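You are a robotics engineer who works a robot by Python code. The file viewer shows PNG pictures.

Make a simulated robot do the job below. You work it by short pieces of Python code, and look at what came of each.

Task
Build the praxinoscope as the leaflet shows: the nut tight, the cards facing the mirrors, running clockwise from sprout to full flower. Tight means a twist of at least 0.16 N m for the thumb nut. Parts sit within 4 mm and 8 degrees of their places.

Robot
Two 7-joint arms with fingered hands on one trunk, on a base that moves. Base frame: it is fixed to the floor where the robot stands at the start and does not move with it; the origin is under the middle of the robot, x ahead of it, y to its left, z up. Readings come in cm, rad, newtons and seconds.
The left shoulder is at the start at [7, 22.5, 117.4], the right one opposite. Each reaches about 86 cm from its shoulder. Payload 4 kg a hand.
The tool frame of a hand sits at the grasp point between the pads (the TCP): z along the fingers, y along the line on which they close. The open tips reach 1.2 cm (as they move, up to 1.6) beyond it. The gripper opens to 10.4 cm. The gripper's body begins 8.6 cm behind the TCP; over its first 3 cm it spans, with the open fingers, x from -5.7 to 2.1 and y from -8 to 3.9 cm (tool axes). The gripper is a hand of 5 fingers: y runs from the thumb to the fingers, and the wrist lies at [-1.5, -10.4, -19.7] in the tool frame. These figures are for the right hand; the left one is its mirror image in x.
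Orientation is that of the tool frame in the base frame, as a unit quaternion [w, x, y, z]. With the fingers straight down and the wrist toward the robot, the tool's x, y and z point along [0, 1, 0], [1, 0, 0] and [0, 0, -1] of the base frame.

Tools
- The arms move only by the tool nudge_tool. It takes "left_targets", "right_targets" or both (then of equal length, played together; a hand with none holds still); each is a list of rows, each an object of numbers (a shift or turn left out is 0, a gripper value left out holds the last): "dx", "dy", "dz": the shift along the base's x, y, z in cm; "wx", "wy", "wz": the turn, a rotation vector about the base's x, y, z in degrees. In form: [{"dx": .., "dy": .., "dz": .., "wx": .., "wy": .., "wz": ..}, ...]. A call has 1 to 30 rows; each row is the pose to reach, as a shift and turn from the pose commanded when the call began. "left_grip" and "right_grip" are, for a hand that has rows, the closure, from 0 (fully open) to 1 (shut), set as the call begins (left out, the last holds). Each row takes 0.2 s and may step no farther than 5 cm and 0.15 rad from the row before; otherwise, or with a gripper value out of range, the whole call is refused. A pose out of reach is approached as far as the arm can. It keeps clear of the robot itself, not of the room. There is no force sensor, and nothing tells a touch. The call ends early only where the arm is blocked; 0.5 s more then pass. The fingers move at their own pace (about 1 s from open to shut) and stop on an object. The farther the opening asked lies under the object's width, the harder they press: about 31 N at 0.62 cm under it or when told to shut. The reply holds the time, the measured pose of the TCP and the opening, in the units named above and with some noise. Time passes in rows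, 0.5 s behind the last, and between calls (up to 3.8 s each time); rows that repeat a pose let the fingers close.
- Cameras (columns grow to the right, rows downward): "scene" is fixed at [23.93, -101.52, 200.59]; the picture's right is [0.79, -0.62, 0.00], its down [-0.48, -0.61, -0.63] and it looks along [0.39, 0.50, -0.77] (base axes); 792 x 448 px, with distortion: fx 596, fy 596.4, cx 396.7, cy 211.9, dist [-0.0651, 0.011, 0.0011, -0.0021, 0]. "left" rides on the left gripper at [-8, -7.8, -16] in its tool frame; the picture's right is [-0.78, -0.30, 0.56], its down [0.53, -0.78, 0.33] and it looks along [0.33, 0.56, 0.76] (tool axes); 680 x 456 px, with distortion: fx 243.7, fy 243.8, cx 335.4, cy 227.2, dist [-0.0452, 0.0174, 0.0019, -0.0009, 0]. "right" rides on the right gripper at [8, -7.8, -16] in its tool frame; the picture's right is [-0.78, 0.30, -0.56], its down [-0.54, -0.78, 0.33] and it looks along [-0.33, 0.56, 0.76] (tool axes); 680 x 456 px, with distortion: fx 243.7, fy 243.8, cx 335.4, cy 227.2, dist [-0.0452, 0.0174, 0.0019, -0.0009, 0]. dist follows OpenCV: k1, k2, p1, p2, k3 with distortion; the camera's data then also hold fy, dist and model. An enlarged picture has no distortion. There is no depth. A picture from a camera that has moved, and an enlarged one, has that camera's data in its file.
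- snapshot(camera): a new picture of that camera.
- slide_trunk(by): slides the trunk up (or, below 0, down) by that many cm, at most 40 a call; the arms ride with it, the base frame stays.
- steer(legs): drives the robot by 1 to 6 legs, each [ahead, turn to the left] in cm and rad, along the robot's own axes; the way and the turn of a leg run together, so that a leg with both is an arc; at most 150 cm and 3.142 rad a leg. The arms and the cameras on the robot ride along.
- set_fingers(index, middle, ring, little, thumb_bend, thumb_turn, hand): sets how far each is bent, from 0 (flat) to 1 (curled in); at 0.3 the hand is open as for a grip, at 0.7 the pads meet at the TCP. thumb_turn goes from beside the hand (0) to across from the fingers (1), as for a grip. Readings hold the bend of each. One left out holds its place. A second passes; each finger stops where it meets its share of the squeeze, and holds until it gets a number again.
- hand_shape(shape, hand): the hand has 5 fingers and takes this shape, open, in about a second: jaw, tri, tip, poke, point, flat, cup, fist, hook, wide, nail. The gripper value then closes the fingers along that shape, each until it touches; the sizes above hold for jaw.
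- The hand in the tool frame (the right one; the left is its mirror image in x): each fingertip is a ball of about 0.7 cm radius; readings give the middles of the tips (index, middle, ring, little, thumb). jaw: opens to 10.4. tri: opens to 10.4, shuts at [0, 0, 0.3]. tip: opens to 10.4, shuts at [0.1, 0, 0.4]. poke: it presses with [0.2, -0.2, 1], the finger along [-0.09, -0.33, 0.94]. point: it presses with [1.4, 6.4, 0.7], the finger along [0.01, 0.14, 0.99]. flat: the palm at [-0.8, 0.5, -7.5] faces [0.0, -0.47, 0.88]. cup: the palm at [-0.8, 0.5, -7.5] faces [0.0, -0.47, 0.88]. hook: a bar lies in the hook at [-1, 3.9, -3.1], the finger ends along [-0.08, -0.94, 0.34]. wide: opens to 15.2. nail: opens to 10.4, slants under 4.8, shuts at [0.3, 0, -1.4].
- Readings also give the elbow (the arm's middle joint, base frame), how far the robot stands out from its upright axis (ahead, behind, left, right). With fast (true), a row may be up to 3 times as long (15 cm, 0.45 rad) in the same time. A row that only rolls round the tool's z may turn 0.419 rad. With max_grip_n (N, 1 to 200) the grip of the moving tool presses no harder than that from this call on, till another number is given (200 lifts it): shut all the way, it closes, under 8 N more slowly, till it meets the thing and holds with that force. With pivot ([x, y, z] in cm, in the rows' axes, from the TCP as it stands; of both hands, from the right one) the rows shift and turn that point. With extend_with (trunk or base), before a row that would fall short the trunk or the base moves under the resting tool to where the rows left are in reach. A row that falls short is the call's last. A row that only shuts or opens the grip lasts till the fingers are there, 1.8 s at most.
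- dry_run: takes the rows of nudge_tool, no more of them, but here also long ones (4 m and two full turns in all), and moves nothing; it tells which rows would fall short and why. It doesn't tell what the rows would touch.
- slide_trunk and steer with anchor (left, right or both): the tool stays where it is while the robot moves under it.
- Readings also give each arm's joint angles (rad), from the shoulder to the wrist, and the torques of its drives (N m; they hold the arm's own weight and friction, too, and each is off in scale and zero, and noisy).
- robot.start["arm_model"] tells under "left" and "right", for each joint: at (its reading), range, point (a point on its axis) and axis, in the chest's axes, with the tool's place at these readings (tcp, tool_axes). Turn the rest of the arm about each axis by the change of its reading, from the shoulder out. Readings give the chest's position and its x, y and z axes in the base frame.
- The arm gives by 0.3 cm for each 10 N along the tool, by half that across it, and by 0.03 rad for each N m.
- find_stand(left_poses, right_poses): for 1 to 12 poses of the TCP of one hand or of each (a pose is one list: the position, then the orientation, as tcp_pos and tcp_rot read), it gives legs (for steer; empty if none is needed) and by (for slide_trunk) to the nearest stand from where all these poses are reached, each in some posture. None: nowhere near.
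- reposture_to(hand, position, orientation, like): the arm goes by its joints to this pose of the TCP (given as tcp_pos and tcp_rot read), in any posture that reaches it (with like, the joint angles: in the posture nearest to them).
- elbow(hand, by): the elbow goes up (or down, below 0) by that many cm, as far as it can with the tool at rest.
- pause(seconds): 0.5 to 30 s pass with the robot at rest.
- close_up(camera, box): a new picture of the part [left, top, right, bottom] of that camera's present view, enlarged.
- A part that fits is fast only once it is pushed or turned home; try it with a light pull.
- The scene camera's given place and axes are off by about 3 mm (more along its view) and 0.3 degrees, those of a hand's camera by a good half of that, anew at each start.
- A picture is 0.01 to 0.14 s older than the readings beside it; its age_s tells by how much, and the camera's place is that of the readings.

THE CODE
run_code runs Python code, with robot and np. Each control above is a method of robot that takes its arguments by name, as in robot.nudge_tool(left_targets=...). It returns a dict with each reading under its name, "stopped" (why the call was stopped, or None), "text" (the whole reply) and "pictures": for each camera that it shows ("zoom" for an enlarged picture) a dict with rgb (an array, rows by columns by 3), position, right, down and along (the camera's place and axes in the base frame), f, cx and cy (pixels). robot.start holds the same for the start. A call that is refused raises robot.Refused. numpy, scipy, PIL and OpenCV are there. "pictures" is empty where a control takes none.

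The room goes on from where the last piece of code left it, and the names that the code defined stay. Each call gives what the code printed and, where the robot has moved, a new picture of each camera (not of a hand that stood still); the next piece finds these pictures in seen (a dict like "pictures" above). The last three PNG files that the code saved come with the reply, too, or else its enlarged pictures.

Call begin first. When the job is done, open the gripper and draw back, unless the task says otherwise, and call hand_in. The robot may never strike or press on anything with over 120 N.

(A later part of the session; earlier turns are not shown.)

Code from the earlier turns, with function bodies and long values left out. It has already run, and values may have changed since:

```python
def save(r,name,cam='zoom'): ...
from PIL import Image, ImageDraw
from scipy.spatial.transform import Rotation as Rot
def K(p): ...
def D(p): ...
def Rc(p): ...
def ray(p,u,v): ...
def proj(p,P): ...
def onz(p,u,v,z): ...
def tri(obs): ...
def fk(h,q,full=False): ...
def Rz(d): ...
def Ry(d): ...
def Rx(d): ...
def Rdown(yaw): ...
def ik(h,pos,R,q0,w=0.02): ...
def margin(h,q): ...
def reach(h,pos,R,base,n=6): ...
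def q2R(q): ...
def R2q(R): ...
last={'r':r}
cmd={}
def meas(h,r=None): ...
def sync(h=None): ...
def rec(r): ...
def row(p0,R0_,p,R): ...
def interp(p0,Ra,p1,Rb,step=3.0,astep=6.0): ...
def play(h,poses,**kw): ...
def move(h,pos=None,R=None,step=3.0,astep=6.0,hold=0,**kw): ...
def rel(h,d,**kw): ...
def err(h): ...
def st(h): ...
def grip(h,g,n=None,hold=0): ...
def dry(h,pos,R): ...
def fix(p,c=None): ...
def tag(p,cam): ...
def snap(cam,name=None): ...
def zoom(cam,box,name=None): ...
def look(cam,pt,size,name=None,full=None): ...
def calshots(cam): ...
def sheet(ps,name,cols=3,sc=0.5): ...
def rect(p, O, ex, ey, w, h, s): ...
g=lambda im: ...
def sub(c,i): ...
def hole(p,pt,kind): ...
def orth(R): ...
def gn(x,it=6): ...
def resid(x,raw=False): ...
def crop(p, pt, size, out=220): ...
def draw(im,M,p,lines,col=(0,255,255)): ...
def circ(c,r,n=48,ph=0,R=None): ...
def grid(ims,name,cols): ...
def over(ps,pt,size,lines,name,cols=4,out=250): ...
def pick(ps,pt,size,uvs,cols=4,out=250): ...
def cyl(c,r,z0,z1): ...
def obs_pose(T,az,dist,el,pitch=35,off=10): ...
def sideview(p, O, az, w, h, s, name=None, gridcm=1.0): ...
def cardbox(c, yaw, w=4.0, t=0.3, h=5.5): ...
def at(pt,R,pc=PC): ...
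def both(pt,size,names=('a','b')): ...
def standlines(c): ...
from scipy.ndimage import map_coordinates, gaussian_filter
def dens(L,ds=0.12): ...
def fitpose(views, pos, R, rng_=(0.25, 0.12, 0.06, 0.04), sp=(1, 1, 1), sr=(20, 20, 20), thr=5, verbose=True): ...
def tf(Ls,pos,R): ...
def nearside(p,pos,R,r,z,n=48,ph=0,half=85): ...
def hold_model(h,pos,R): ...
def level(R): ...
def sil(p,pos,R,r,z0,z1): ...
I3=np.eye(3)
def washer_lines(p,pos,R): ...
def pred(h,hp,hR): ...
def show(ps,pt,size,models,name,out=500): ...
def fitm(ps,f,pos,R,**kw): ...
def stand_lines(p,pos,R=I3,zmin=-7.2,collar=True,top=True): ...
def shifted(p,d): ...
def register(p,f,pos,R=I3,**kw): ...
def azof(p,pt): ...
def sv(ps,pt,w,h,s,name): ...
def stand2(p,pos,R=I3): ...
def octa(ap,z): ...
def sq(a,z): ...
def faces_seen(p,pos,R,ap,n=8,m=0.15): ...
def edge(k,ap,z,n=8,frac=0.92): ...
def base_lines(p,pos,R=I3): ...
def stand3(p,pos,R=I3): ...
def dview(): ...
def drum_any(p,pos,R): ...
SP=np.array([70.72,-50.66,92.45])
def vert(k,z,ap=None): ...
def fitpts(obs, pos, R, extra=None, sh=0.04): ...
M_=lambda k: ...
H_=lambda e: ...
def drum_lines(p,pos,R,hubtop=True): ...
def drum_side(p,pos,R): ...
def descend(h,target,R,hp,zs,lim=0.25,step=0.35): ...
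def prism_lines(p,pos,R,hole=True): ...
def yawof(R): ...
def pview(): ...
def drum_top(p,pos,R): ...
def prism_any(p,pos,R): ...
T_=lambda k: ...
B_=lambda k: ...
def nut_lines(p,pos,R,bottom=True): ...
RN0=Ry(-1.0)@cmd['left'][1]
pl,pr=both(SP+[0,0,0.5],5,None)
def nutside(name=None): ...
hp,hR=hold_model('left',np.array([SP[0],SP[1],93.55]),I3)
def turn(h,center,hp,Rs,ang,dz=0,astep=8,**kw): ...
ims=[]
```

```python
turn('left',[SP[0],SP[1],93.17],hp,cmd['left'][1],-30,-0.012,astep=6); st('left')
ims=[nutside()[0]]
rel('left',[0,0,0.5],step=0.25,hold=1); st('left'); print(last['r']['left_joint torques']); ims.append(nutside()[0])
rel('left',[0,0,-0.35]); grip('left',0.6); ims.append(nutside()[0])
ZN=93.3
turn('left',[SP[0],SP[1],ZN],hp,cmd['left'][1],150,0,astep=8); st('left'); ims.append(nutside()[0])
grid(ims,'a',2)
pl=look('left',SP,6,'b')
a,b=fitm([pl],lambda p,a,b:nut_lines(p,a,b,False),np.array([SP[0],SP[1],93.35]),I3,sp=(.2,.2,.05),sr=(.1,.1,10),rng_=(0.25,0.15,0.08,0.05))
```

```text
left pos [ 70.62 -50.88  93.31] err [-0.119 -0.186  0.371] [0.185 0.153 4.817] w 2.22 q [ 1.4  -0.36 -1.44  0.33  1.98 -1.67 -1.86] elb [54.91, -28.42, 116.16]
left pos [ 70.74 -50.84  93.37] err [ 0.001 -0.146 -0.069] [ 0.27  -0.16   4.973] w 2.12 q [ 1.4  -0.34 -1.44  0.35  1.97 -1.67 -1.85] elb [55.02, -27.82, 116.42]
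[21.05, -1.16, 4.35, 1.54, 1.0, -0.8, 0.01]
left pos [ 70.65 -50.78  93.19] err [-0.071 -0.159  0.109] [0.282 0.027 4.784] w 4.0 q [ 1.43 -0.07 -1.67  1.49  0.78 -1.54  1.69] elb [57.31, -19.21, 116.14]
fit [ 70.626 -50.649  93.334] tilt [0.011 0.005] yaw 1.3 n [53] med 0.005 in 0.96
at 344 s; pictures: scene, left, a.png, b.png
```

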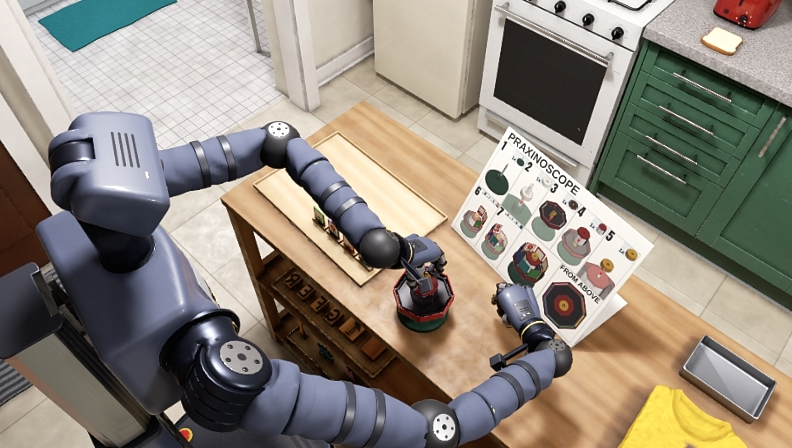

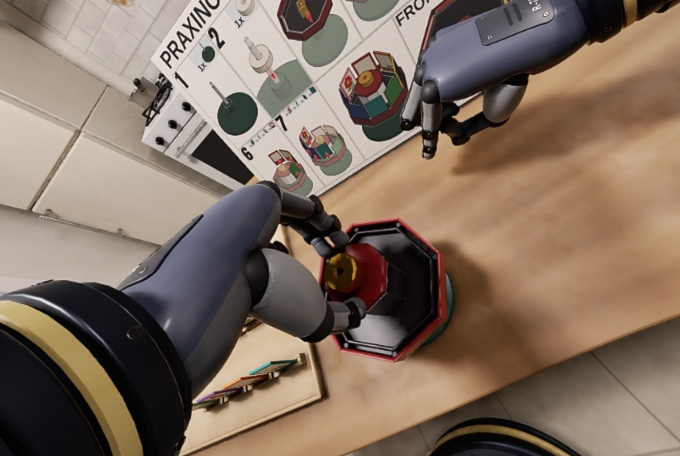

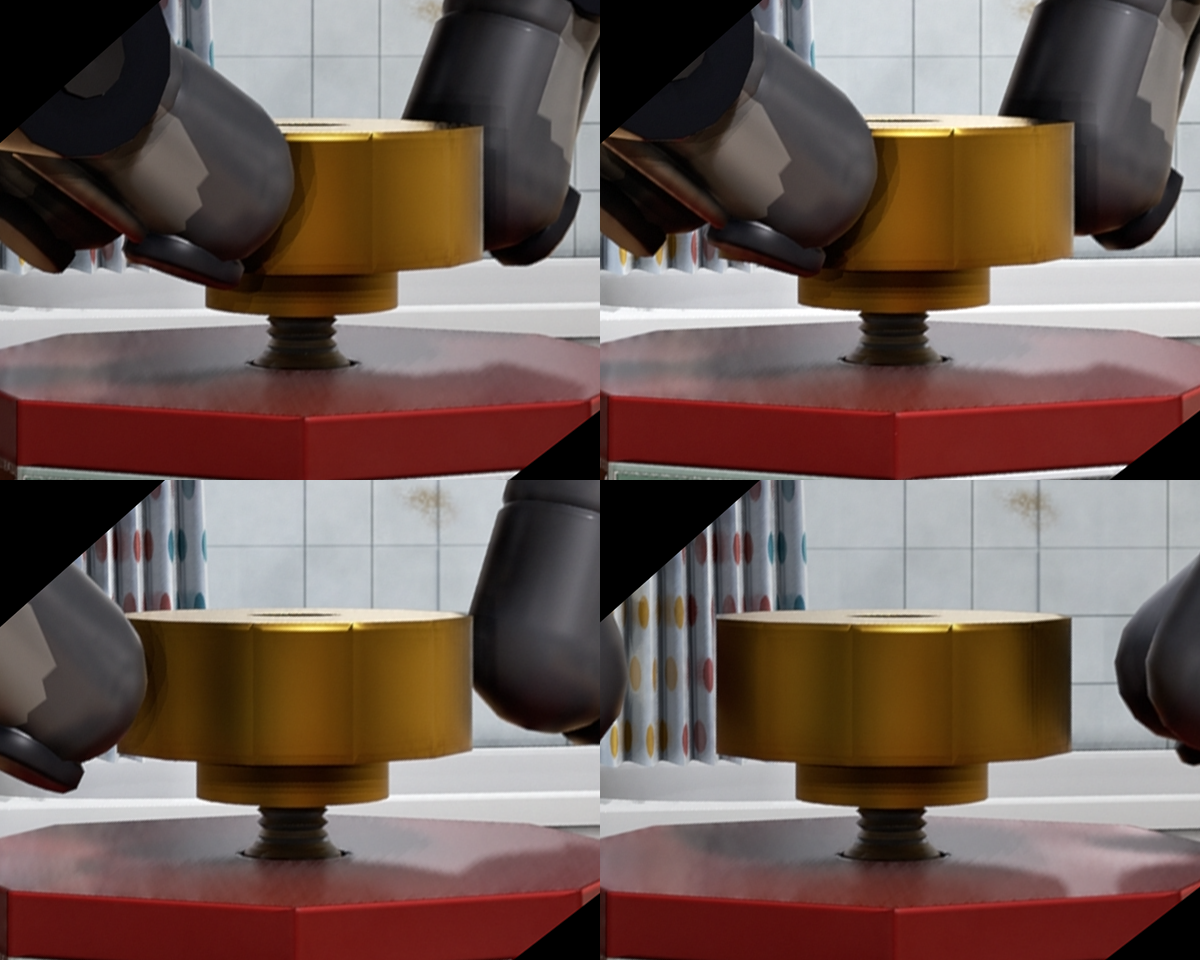

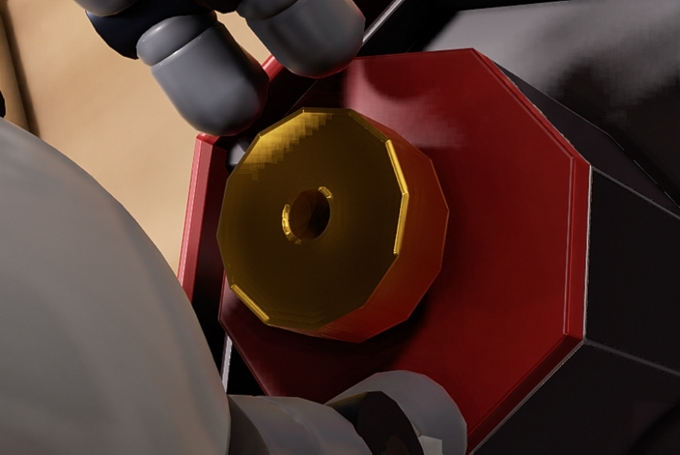

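```python
cmd['left']=(cmd['left'][0],Rot.from_rotvec(np.radians([0.4,-0.1,4.9])).as_matrix()@cmd['left'][1]); print(hp)
hpn=np.array([hp[0],hp[1],-0.3]); ZT=93.35; NC=np.array([SP[0]-0.02,SP[1]+0.04])
def nutyaw(z,y0=0):
    pl=look('left',[SP[0],SP[1],z],6)
    a,b=fitpose([(pl,nut_lines(pl,np.array([SP[0],SP[1],z]),Rz(y0),False))],np.array([SP[0],SP[1],z]),Rz(y0),sp=(.2,.2,.05),sr=(.1,.1,10),rng_=(0.3,0.2,0.1,0.05),verbose=False)
    return yawof(b),a,pl
def stroke(n=10,ang=-120,y0=0,astep=7):
    global ZT
    move('left',at([NC[0],NC[1],ZT],Rdown(y0),hpn),Rdown(y0),astep=8)
    grip('left',1.0,n,hold=1); w0=last['r']['left_grip_width']
    turn('left',[NC[0],NC[1],ZT],hpn,Rdown(y0),ang,ang/360*0.125,astep=astep); ZT+=ang/360*0.125
    e=err('left'); print('end',e[0],np.round(e[1],1),np.round(last['r']['left_joint torques'],1),w0,last['r']['left_grip_width'])
    grip('left',0.6)
    turn('left',[NC[0],NC[1],ZT],hpn,cmd['left'][1],-ang,0,astep=8)
    y,a,pl=nutyaw(ZT,y0); print('nut yaw %.1f'%y,a)
    return nutside()[0]
ims=[stroke() for k in range(4)]
grid(ims,'a',2)
```

```text
[-0.039  0.003 -0.219]
end [ 0.055 -0.213  0.142] [ 0.2  0.4 -0.1] [17.  -1.6  6.2  2.2  0.8 -0.1 -0.1] 2.33 2.29
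nut yaw 5.2 [ 70.782 -50.681  93.334]
end [-0.005 -0.293  0.303] [ 0.2  0.3 -0.4] [17.6 -1.7  6.   0.9  0.7 -0.6  0. ] 1.97 1.96
nut yaw 2.7 [ 70.904 -50.614  93.3  ]
end [ 0.075 -0.123  0.295] [ 0.   0.5 -0.3] [18.6 -0.4  6.3 -0.1  0.2  0.2 -0.2] 2.22 1.97
nut yaw 4.0 [ 70.743 -50.674  93.254]
end [-0.115 -0.053  0.167] [-0.   0.4 -0.4] [17.4 -4.1  6.6  2.4  1.3 -0.5  0.1] 2.12 2.01
nut yaw 3.1 [ 70.705 -50.705  93.217]
at 389 s; pictures: scene, left, a.png
```

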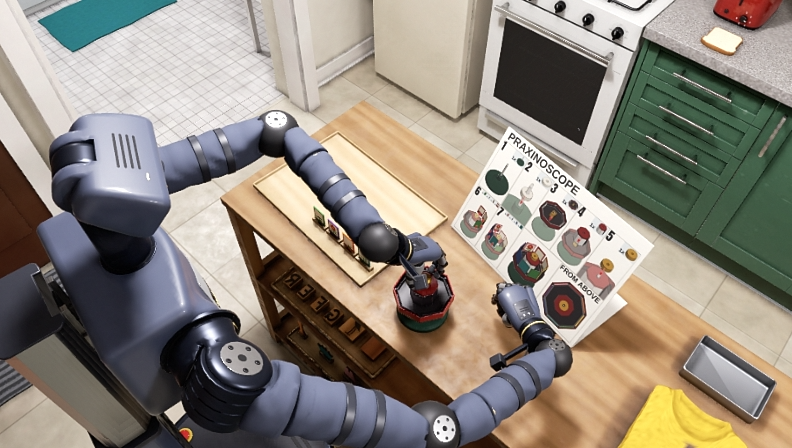

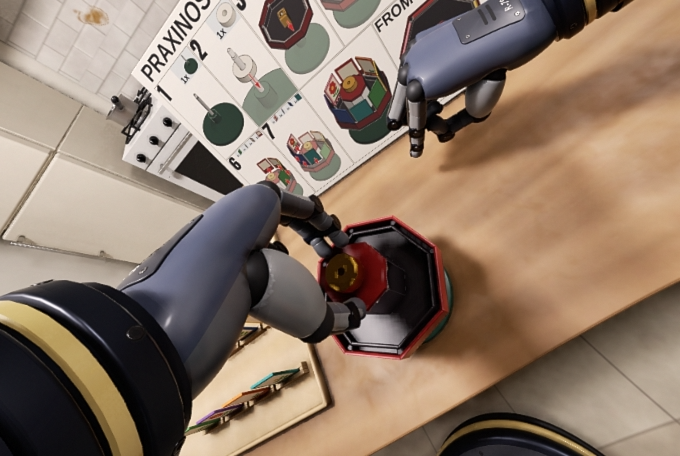

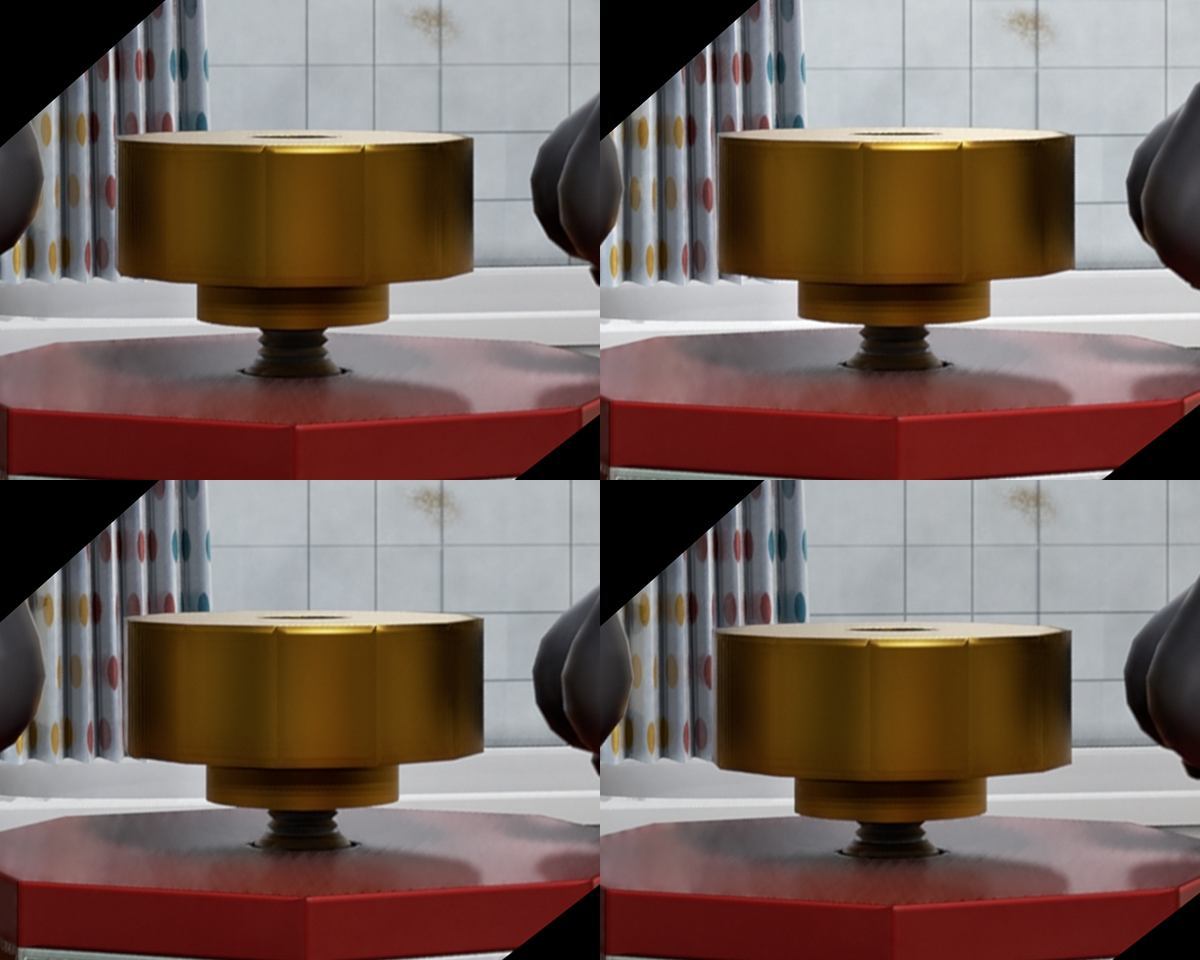

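```python
def stroke(n=10,ang=-120,y0=0,astep=7):
    global ZT
    move('left',at([NC[0],NC[1],ZT],Rdown(y0),hpn),Rdown(y0),astep=8)
    grip('left',1.0,n,hold=1); w0=last['r']['left_grip_width']
    turn('left',[NC[0],NC[1],ZT],hpn,Rdown(y0),ang,ang/360*0.1,astep=astep); ZT+=ang/360*0.1
    e=err('left'); print('end',e[0],np.round(e[1],1),np.round(last['r']['left_joint torques'],1),w0,last['r']['left_grip_width'])
    grip('left',0.6)
    turn('left',[NC[0],NC[1],ZT],hpn,cmd['left'][1],-ang,0,astep=8)
    y,a,pl=nutyaw(ZT,y0); print('nut yaw %.1f'%y,a)
    return nutside()[0]
ZT+=0.03; NC=NC+[0,0.06]
ims=[stroke() for k in range(6)]
grid([i[100:440] for i in ims],'a',2)
```

```text
end [ 0.195 -0.113  0.21 ] [-0.1  0.1 -0.1] [17.2 -2.8  5.8  2.1  1.  -0.6 -0.1] 2.35 2.31
nut yaw 4.1 [ 70.548 -50.662  93.208]
end [-0.055 -0.063  0.243] [-0.1  0.5 -0. ] [17.3 -2.3  5.5  2.1  0.5 -0.3  0. ] 2.04 1.94
nut yaw 5.0 [ 70.494 -50.806  93.175]
end [ 0.065 -0.263  0.297] [-0.1  0.1 -0.3] [17.4 -1.5  6.   1.9  0.9 -1.2  0.1] 1.94 1.93
nut yaw 3.0 [ 70.585 -50.641  93.144]
end [-0.055 -0.323  0.35 ] [-0.1  0.4 -0. ] [17.5 -0.4  5.5  1.5  0.4 -0.5 -0. ] 2.12 1.96
nut yaw 5.0 [ 70.601 -50.733  93.127]
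end [-0.155 -0.103  0.473] [ 0.1  0.4 -0.5] [18.8 -1.8  6.1  1.3  0.6 -0.   0. ] 2.5 2.34
nut yaw 5.0 [ 70.52  -50.686  93.066]
end [ 0.095 -0.243  0.137] [ 0.3  0.3 -0.3] [19.1 -3.   6.4  2.2  0.9 -0.1  0. ] 2.15 2.17
nut yaw 6.8 [ 70.48  -50.746  93.059]
at 457 s; pictures: scene, a.png
```

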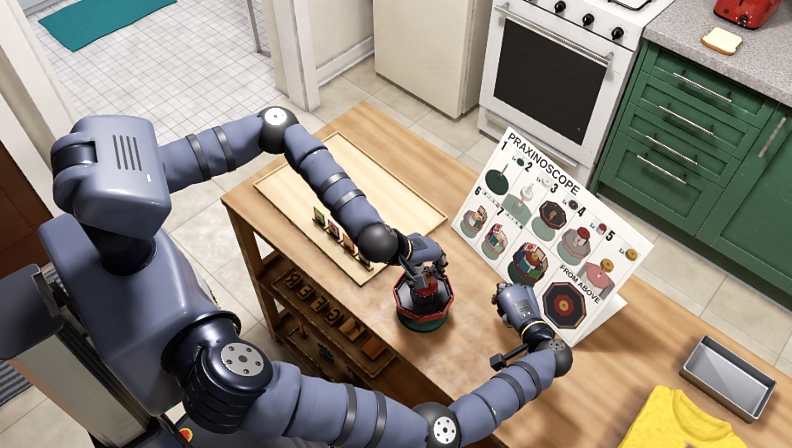

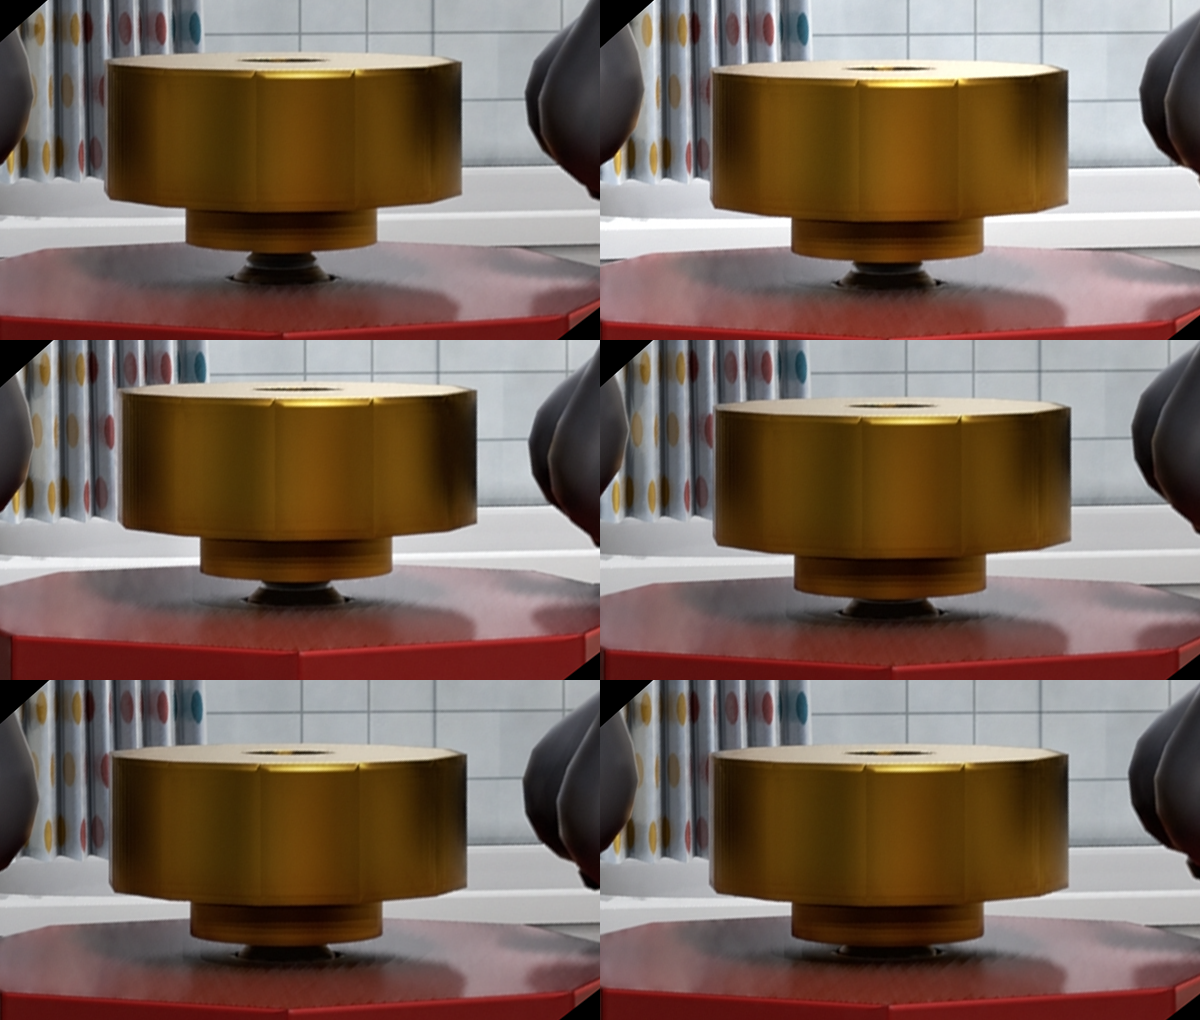

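```python
def angles(yn,yp):
    pl=look('left',[SP[0],SP[1],92.3],7.5)
    c=np.array([SP[0]-0.05,SP[1]-0.03,ZT]); best=None
    a,b=fitpose([(pl,nut_lines(pl,c,Rz(yn),False))],c,Rz(yn),sp=(.2,.2,.05),sr=(.1,.1,10),rng_=(0.3,0.2,0.1,0.05),verbose=False)
    c2=np.array([a[0],a[1],91.38]); a2,b2=fitpose([(pl,prism_lines(pl,c2,Rz(yp),False))],c2,Rz(yp),sp=(.2,.2,.05),sr=(.1,.1,10),rng_=(0.3,0.2,0.1,0.05),verbose=False)
    return yawof(b),yawof(b2),draw(*crop(pl,a,6,300),pl,tf(nut_lines(pl,a,b,False),a,b))
def tighten(n,y0,yn,yp,steps=8,da=-6):
    move('left',at([NC[0],NC[1],ZT],Rdown(y0),hpn),Rdown(y0),astep=8)
    grip('left',1.0,n,hold=3); ims=[]
    for k in range(steps+1):
        if k: turn('left',[NC[0],NC[1],ZT],hpn,cmd['left'][1],da,0,astep=3)
        yn,yp,im=angles(yn+(da/2 if k else 0),yp); ims.append(im); e=err('left'); r=last['r']
        print('hand %.0f nut %.1f prism %.1f'%(y0+k*da,yn,yp),np.round(e[1],1),np.round(r['left_joint torques'][4:],2),r['left_grip_width'],[r['left_fingertips'][i][:2] for i in (0,1,4)])
    grip('left',0.6); yn,yp,im=angles(yn,yp); ims.append(im); print('released nut %.1f prism %.1f'%(yn,yp))
    grid(ims,'a',5); return yn,yp
NC=np.array([SP[0]-0.05,SP[1]+0.08])
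yn,yp=tighten(10,5,6.5,-23.5)
nutside('b')
```

```text
hand 5 nut 7.0 prism -23.4 [-0.6 -0.  -0.2] [-1.09  0.15  0.05] 2.27 [[-0.89, 1.87], [0.9, 1.63], [0.01, -1.94]]
hand -1 nut 5.3 prism -24.1 [-0.5  0.  -0.1] [-1.1   0.31 -0.08] 2.28 [[-0.84, 1.86], [0.95, 1.68], [-0.1, -1.93]]
hand -7 nut 1.5 prism -24.1 [-0.4 -0.1 -0.1] [-0.98  0.2  -0.11] 2.32 [[-0.84, 1.86], [0.95, 1.68], [-0.1, -1.93]]
hand -13 nut -5.1 prism -24.5 [-0.2  0.1  0. ] [-0.84  0.23 -0.18] 2.32 [[-0.84, 1.86], [0.95, 1.68], [-0.1, -1.93]]
hand -19 nut -12.6 prism -23.8 [-0.6  0.3 -0.1] [-0.84  0.35 -0.11] 2.32 [[-0.84, 1.86], [0.95, 1.68], [0.06, -1.88]]
hand -25 nut -19.4 prism -23.9 [-0.4  0.2 -0.3] [-0.68  0.5  -0.17] 2.32 [[-0.84, 1.86], [0.95, 1.68], [0.06, -1.88]]
hand -31 nut -27.6 prism -23.7 [-0.3  0.2  0.1] [-0.35  0.73 -0.1 ] 2.24 [[-0.84, 1.86], [0.95, 1.68], [-0.12, -1.85]]
hand -37 nut -34.1 prism -23.7 [-0.4  0.6 -0.1] [-0.32  0.89 -0.12] 2.24 [[-0.84, 1.86], [0.95, 1.68], [-0.12, -1.85]]
hand -43 nut -38.3 prism -24.0 [-0.1  0.3 -0.1] [-0.08  1.09  0.01] 2.23 [[-0.84, 1.86], [0.95, 1.68], [-0.12, -1.85]]
released nut -39.0 prism -22.5
at 467 s; pictures: scene, left, a.png, b.png
```

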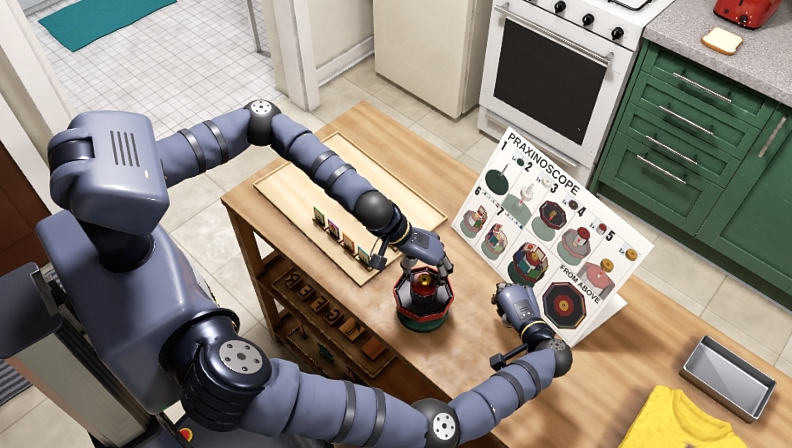

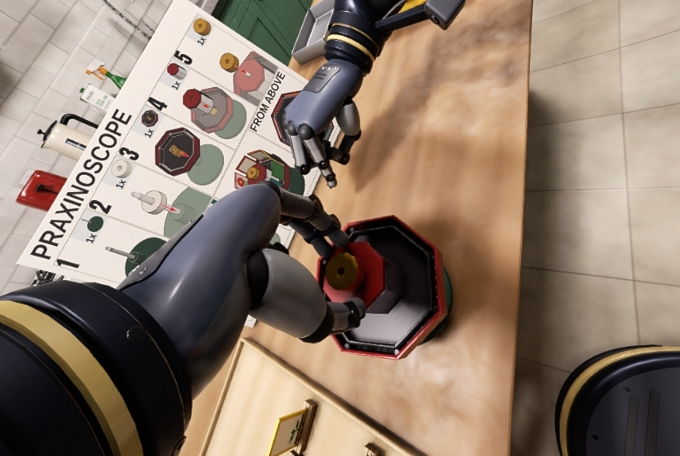

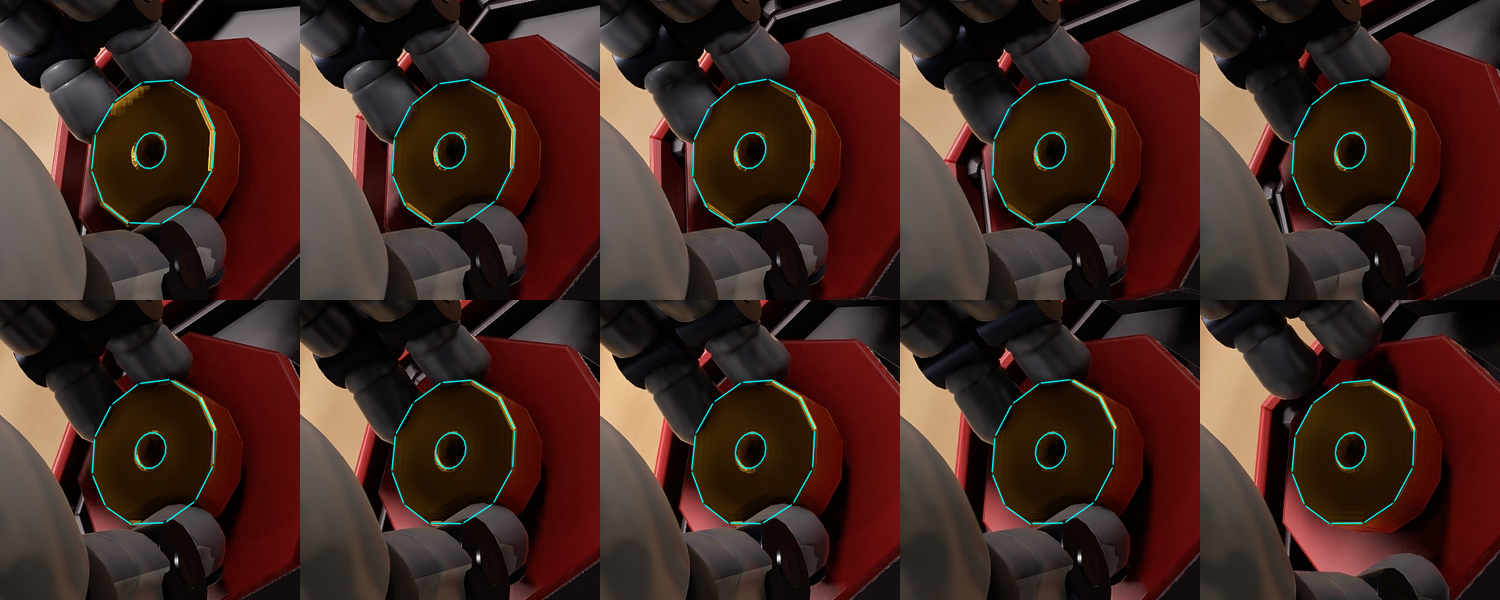

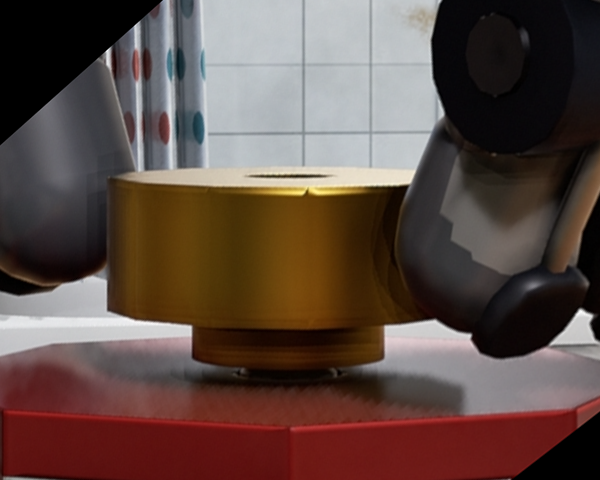

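```python
def tighten(n,y0,yn,yp,steps=8,da=-6,name='a'):
    move('left',at([NC[0],NC[1],ZT],Rdown(y0),hpn),Rdown(y0),astep=8)
    grip('left',1.0,n,hold=3); ims=[]; dn=da*0.8
    for k in range(steps+1):
        if k: turn('left',[NC[0],NC[1],ZT],hpn,cmd['left'][1],da,0,astep=3)
        y2,yp,im=angles(yn+(dn if k else 0),yp); 
        if k: dn=0.5*(y2-yn)+0.25*da
        yn=y2; ims.append(im); e=err('left'); r=last['r']
        print('hand %.0f nut %.1f lag %.1f prism %.1f'%(y0+k*da,yn,yn-y0-k*da,yp),np.round(e[1],1),np.round(r['left_joint torques'][4:],2),r['left_grip_width'])
    grip('left',0.6); yn,yp,im=angles(yn,yp); ims.append(im); print('released nut %.1f prism %.1f'%(yn,yp))
    grid(ims,name,5); return yn,yp
ZT-=0.02
yn,yp=tighten(10,18,21,-23.5,steps=13,da=-10)
turn('left',[NC[0],NC[1],ZT],hpn,cmd['left'][1],110,0); nutside('b')
```

```text
hand 18 nut 22.2 lag 4.2 prism -23.6 [-0.5  0.1 -0.3] [-0.99 -0.14 -0.08] 2.22
hand 8 nut 14.7 lag 6.7 prism -25.1 [-0.2  0.2  0.1] [-1.06  0.15 -0.06] 2.35
hand -2 nut 6.3 lag 8.3 prism -24.3 [-0.2  0.2  0.1] [-1.03  0.24 -0.15] 2.23
hand -12 nut -5.0 lag 7.0 prism -24.3 [-0.4  0.3 -0.2] [-0.34  0.15 -0.19] 2.13
hand -22 nut -13.4 lag 8.6 prism -23.8 [-0.3  0.5  0.2] [-0.34  1.06 -0.13] 2.41
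hand -32 nut -17.7 lag 14.3 prism -24.4 [-0.5  0.1  0.1] [-0.31  1.33 -0.16] 2.42
hand -42 nut -19.5 lag 22.5 prism -25.1 [-0.4  0.3  0.2] [ 0.37  1.39 -0.05] 2.37
hand -52 nut -22.5 lag 29.5 prism -25.9 [-0.   0.4  0.3] [ 0.75  0.9  -0.06] 2.27
hand -62 nut -28.3 lag 33.7 prism -28.9 [-0.1  0.3  0. ] [ 0.67  0.2  -0.15] 2.16
hand -72 nut -34.4 lag 37.6 prism -24.6 [-0.4  0.4 -0.1] [ 0.37 -0.5  -0.22] 2.15
hand -82 nut -36.1 lag 45.9 prism -30.9 [-0.5  0.4 -0.1] [ 0.03 -0.7  -0.2 ] 2.08
hand -92 nut -34.7 lag 57.3 prism -28.1 [-0.6  0.6  0.3] [-0.01 -1.3  -0.19] 2.07
hand -102 nut -39.4 lag 62.6 prism -32.6 [-0.5  0.5 -0.3] [-0.2  -1.44 -0.17] 2.13
hand -112 nut -41.8 lag 70.2 prism -36.5 [-0.1  0.6 -0. ] [-0.35 -1.57 -0.23] 2.04
released nut -42.0 prism -40.2
at 491 s; pictures: scene, left, a.png, b.png
```

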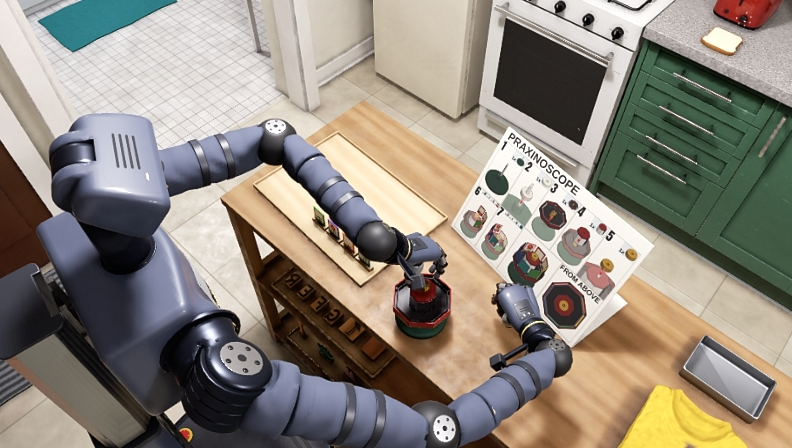

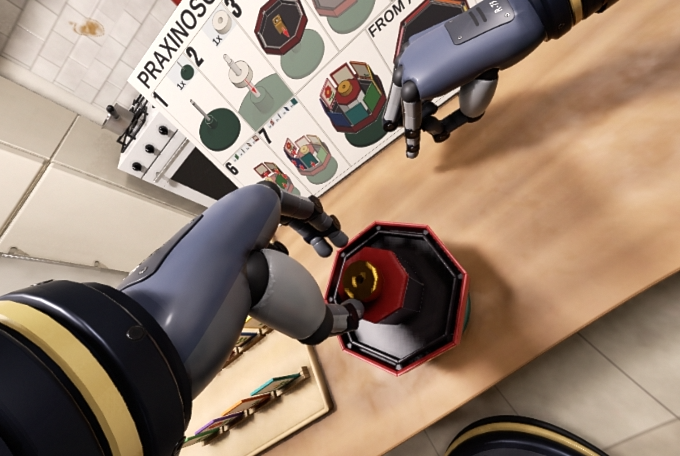

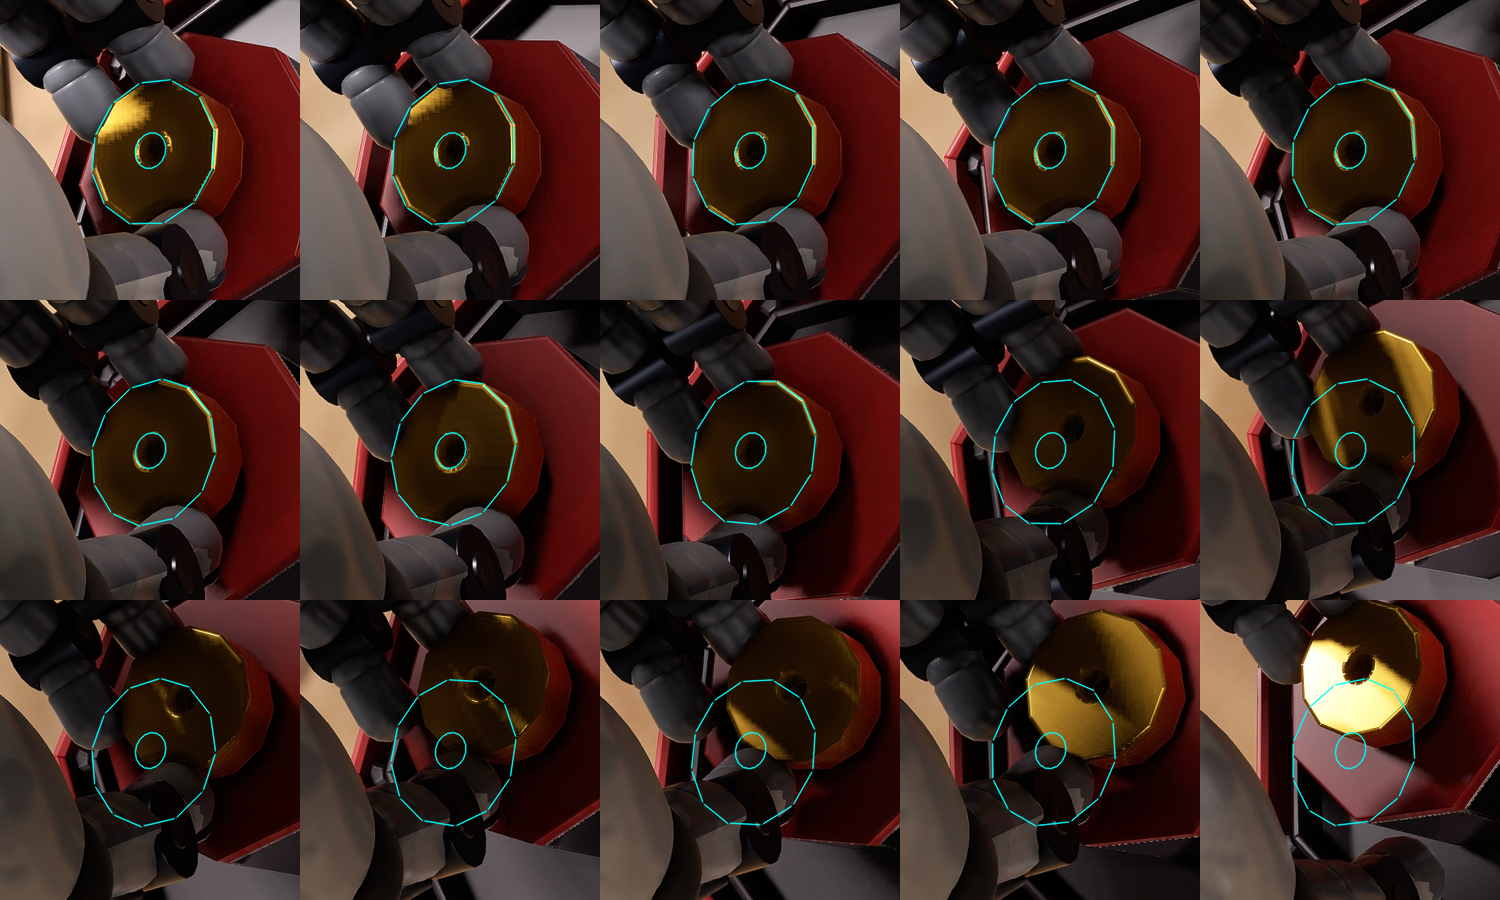

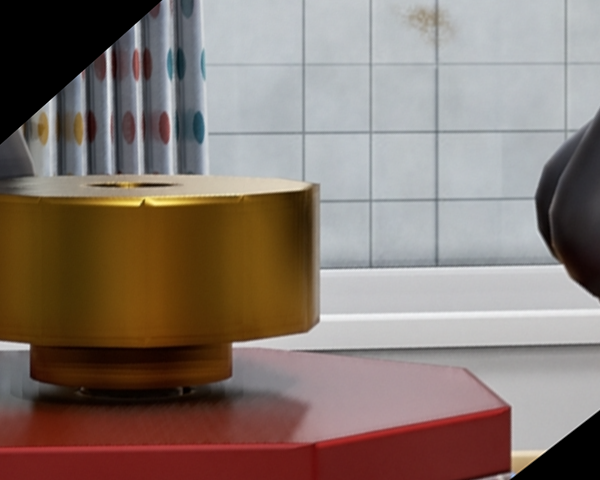

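```python
rel('left',[0,0,4],step=1,hold=1)
pl=look('left',[69.4,-52,90],17,'a'); pr=look('right',[69.4,-52,90],14,'b'); ps=look('scene',[69.4,-52,88],20,'c')
def jac(h,q):
    p0,Ra=fk(h,q); J=np.zeros((6,7))
    for i in range(7):
        dq=np.zeros(7); dq[i]=1e-5; p1,Rb=fk(h,np.array(q)+dq); J[:3,i]=(p1-p0)/1e-5/100; J[3:,i]=Rot.from_matrix(Rb@Ra.T).as_rotvec()/1e-5
    return J
J=jac('right',[1.02,1.0,-1.52,1.92,0.65,-0.78,0.88]); dt=np.array([10.35,0.0,9.1,4.25,0.09,1.87,0.3])-np.array([9.36,6.0,8.53,2.43,-0.36,0.62,0.12])
sg=np.array([.4,.5,.3,.3,.1,.1,.06]); F=np.linalg.lstsq(J[:3].T/sg[:,None],dt/sg,rcond=None)[0]; print('push force',F,np.linalg.norm(F[:2]),J[:3].T@F-dt)
```

```text
push force [ 2.216  7.302 -1.575] 7.631453807837392 [-0.817  1.835 -0.023  0.17  -0.106  0.185  0.071]
at 492 s; pictures: scene, left, a.png, b.png, c.png
```

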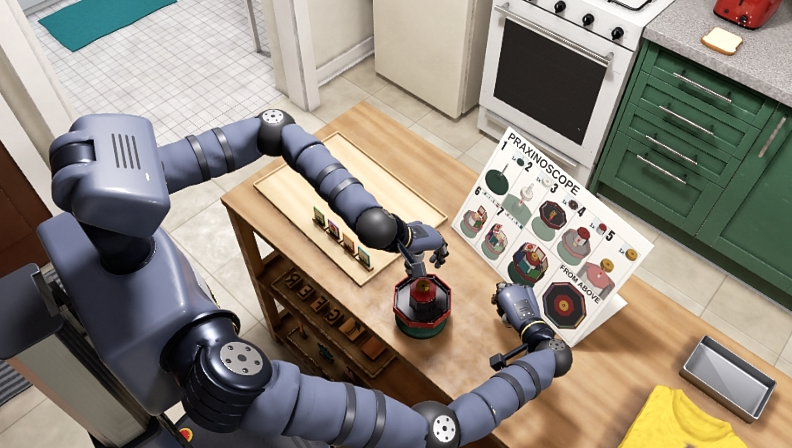

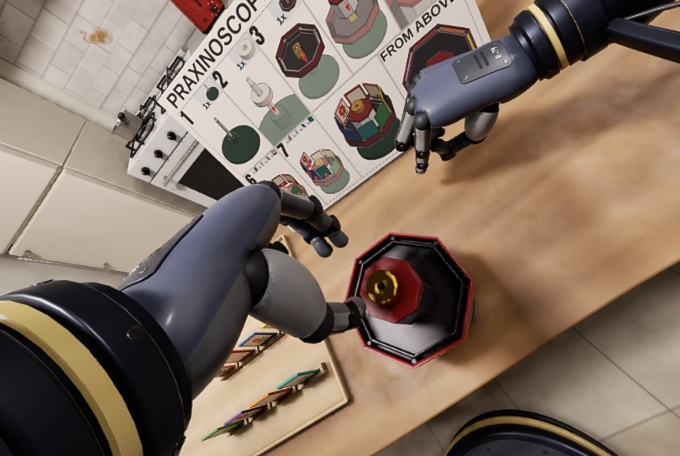

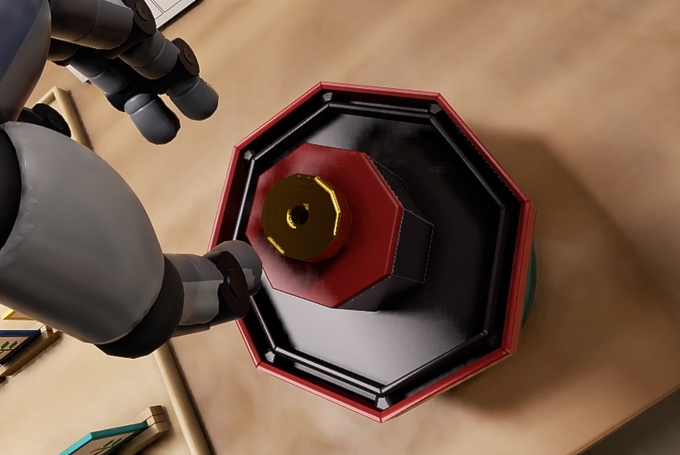

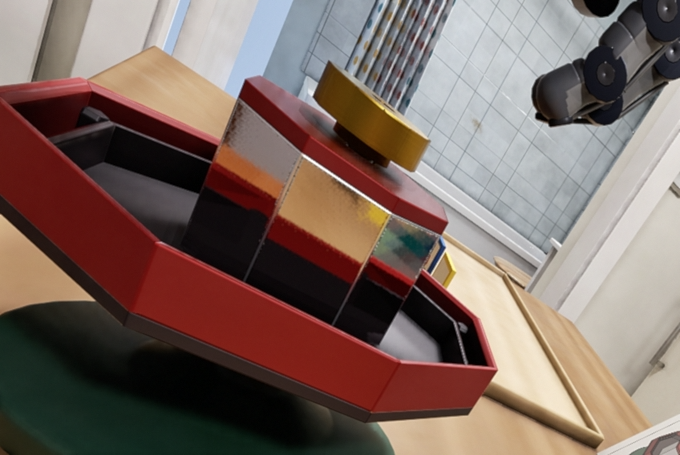

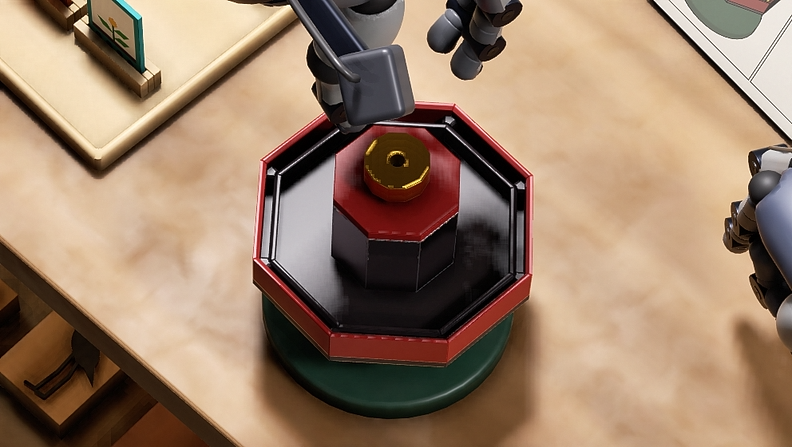

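```python
def score(p,Ls,pos,R):
    im=gaussian_filter(np.asarray(p['rgb']).astype(float),(1.5,1.5,0)); XT=[dens(L,0.2) for L in Ls]
    X=np.vstack([a for a,b in XT]); T=np.vstack([b for a,b in XT]); Xw=pos+X@R.T; uv=proj(p,Xw); t=proj(p,Xw+0.01*T@R.T)-uv; t/=np.linalg.norm(t,axis=1)[:,None]; n=np.c_[-t[:,1],t[:,0]]
    gq=lambda G: np.stack([map_coordinates(im[...,c],[G[:,1],G[:,0]],order=1,mode='nearest') for c in range(3)],-1)
    return np.minimum(np.linalg.norm(gq(uv+1.5*n)-gq(uv-1.5*n),axis=1),40).mean()
def bestyaw(p,f,pos,ys):
    s=[score(p,f(p,pos,Rz(y)),pos,Rz(y)) for y in ys]; return ys[int(np.argmax(s))]
nt,res=tri([(pl,298,215),(ps,397,159),(pr,374,97)]); print(nt,res)
c=np.array([nt[0],nt[1],88.08]); y=bestyaw(ps,drum_top,c,np.arange(-65,-20,1.5)); print(y)
for p in (pl,pr,ps): a,b=fitm([p],drum_top,c,Rz(y),sp=(.2,.2,.03),sr=(.3,.3,3),rng_=(0.25,0.12,0.08,0.05))
a3,_=fitm([ps],base_lines,np.array([nt[0],nt[1],92.45]),I3,sp=(.3,.3,.001),sr=(.01,.01,.01),rng_=(0.4,0.25,0.12,0.06,0.04))
pn=look('left',nt,6); nl=lambda p,a,b:nut_lines(p,a,b,False)
c=np.array([nt[0],nt[1],93.0]); c,_=fitm([pn],nl,c,Rz(0),sp=(.2,.2,.03),sr=(.1,.1,.1),rng_=(0.25,0.15)); y=bestyaw(pn,nl,c,np.arange(-15,15,1.5)); a,b=fitm([pn],nl,c,Rz(y),sp=(.2,.2,.03),sr=(.1,.1,5),rng_=(0.12,0.08,0.05))
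show([pn],a,5,[(nl,a,b)],'a')
```

```text
[ 69.308 -51.796  93.022] [0.118, 0.101, 0.214]
-36.5
fit [ 69.297 -51.755  88.063] tilt [-0.18   0.243] yaw -38.9 n [195] med 0.029 in 0.43
fit [ 69.384 -52.036  88.158] tilt [0.061 0.249] yaw -40.8 n [293] med 0.012 in 0.73
fit [ 69.289 -51.83   88.074] tilt [0.277 0.213] yaw -37.7 n [262] med 0.033 in 0.40
fit [ 69.418 -51.722  92.45 ] tilt [0. 0.] yaw -0.0 n [121] med 0.004 in 0.98
fit [ 69.426 -51.783  93.002] tilt [-0.002  0.002] yaw -0.0 n [81] med 0.025 in 0.51
fit [ 69.422 -51.794  93.008] tilt [-0.007  0.003] yaw -6.7 n [43] med 0.011 in 0.79
at 492 s; pictures: a.png
```

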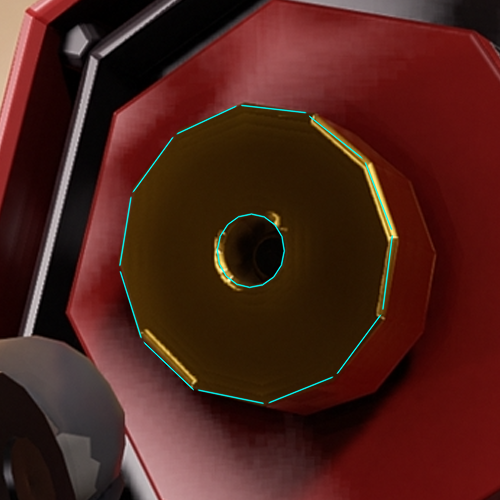

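```python
SP=np.array([69.42,-51.75,92.45]); ZT=93.02; NC=np.array([SP[0]-0.03,SP[1]+0.08]); CEN=SP.copy()
def angles(yn,yp):
    global CEN
    pl=look('left',[CEN[0],CEN[1],92.3],7.5); c=np.array([CEN[0],CEN[1],ZT])
    a,b=fitpose([(pl,nl(pl,c,Rz(yn)))],c,Rz(yn),sp=(.3,.3,.03),sr=(.1,.1,10),rng_=(0.3,0.2,0.1),verbose=False)
    y=bestyaw(pl,nl,a,yn+np.arange(-9,9.1,1.5))
    a,b=fitpose([(pl,nl(pl,a,Rz(y)))],a,Rz(y),sp=(.1,.1,.03),sr=(.1,.1,5),rng_=(0.1,0.06,0.05),verbose=False)
    pr=look('right',[CEN[0],CEN[1],89.5],13); c2=np.array([a[0],a[1]-0.2,88.15]); y=bestyaw(pr,drum_top,c2,yp+np.arange(-8,4.1,1))
    a2,b2=fitpose([(pr,drum_top(pr,c2,Rz(y)))],c2,Rz(y),sp=(.2,.2,.1),sr=(.3,.3,5),rng_=(0.25,0.12,0.08,0.05),verbose=False)
    CEN=np.array([a[0],a[1],92.45])
    return yawof(b),yawof(b2),draw(*crop(pl,a,6,300),pl,tf(nl(pl,a,b),a,b))
def tighten(n,y0,yn,yp,steps=8,da=-3,press=0.1):
    move('left',at([NC[0],NC[1],ZT+1.5],Rdown(y0),hpn),Rdown(y0),astep=8); move('left',at([NC[0],NC[1],ZT],Rdown(y0),hpn),Rdown(y0),step=0.8)
    grip('left',1.0,n,hold=4); ims=[]; c0=None; yp0=yp
    for k in range(steps+1):
        if k: turn('left',[NC[0],NC[1],ZT-press],hpn,cmd['left'][1],da,0,astep=1.5)
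        yn,yp,im=angles(yn+(da/2 if k else 0),yp); ims.append(im); e=err('left'); r=last['r']
        if c0 is None: c0=CEN.copy()
        print('hand %.0f nut %.1f drum %.1f nut-drum %.1f'%(y0+k*da,yn,yp,yn-yp),CEN[:2],e[0],np.round(e[1],1),np.round(r['left_joint torques'][4:],2),r['left_grip_width'])
        if np.linalg.norm(CEN-c0)>0.45 or yp<yp0-9: break
    grip('left',0.6); yn,yp,im=angles(yn,yp); ims.append(im); print('released nut %.1f drum %.1f nut-drum %.1f'%(yn,yp,yn-yp),CEN)
    grid(ims,'a',5); return yn,yp
yn,yp=tighten(25,-7,-6.7,-41,steps=9)
```

```text
hand -7 nut -11.1 drum -42.5 nut-drum 31.3 [ 69.502 -51.684] [-0.051 -0.029  0.22 ] [-0.3  0.2 -0.3] [-0.67  0.42 -0.08] 1.76
hand -10 nut -8.3 drum -41.3 nut-drum 33.0 [ 69.411 -51.825] [-0.004 -0.009  0.3  ] [-0.2 -0.1  0. ] [-0.69  0.95 -0.1 ] 1.76
hand -13 nut -4.9 drum -42.4 nut-drum 37.5 [ 69.511 -51.706] [0.094 0.111 0.31 ] [-0.3  0.4  0.2] [-0.57  0.9  -0.08] 1.72
hand -16 nut -10.5 drum -41.2 nut-drum 30.7 [ 69.403 -51.757] [0.132 0.142 0.32 ] [-0.3  0.4  0.5] [-0.24  1.51 -0.04] 1.69
hand -19 nut -12.2 drum -41.2 nut-drum 29.0 [ 69.409 -51.822] [0.14  0.142 0.31 ] [-0.4  0.1  0.8] [-0.25  1.22 -0.14] 1.69
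hand -22 nut -16.6 drum -40.9 nut-drum 24.3 [ 69.259 -51.81 ] [0.108 0.133 0.12 ] [0.  0.2 0.4] [-0.19  1.23 -0.22] 1.69
hand -25 nut -21.6 drum -42.5 nut-drum 20.8 [ 69.526 -51.721] [0.126 0.123 0.12 ] [-0.1  0.1  0.8] [-0.24  1.27 -0.26] 1.69
hand -28 nut -24.6 drum -41.3 nut-drum 16.7 [ 69.379 -51.735] [0.135 0.134 0.11 ] [-0.3  0.1  0.5] [ 0.02  1.14 -0.23] 1.69
hand -31 nut -22.5 drum -41.3 nut-drum 18.8 [ 69.324 -51.68 ] [0.103 0.095 0.33 ] [-0.2  0.6  0.6] [-0.08  1.26 -0.18] 1.69
hand -34 nut -25.4 drum -42.7 nut-drum 17.2 [ 69.537 -51.837] [0.111 0.066 0.32 ] [-0.   0.3  0.7] [ 0.02  1.4  -0.22] 1.74
released nut -22.0 drum -41.8 nut-drum 19.8 [ 69.412 -51.717  92.45 ]
at 504 s; pictures: scene, left, a.png
```

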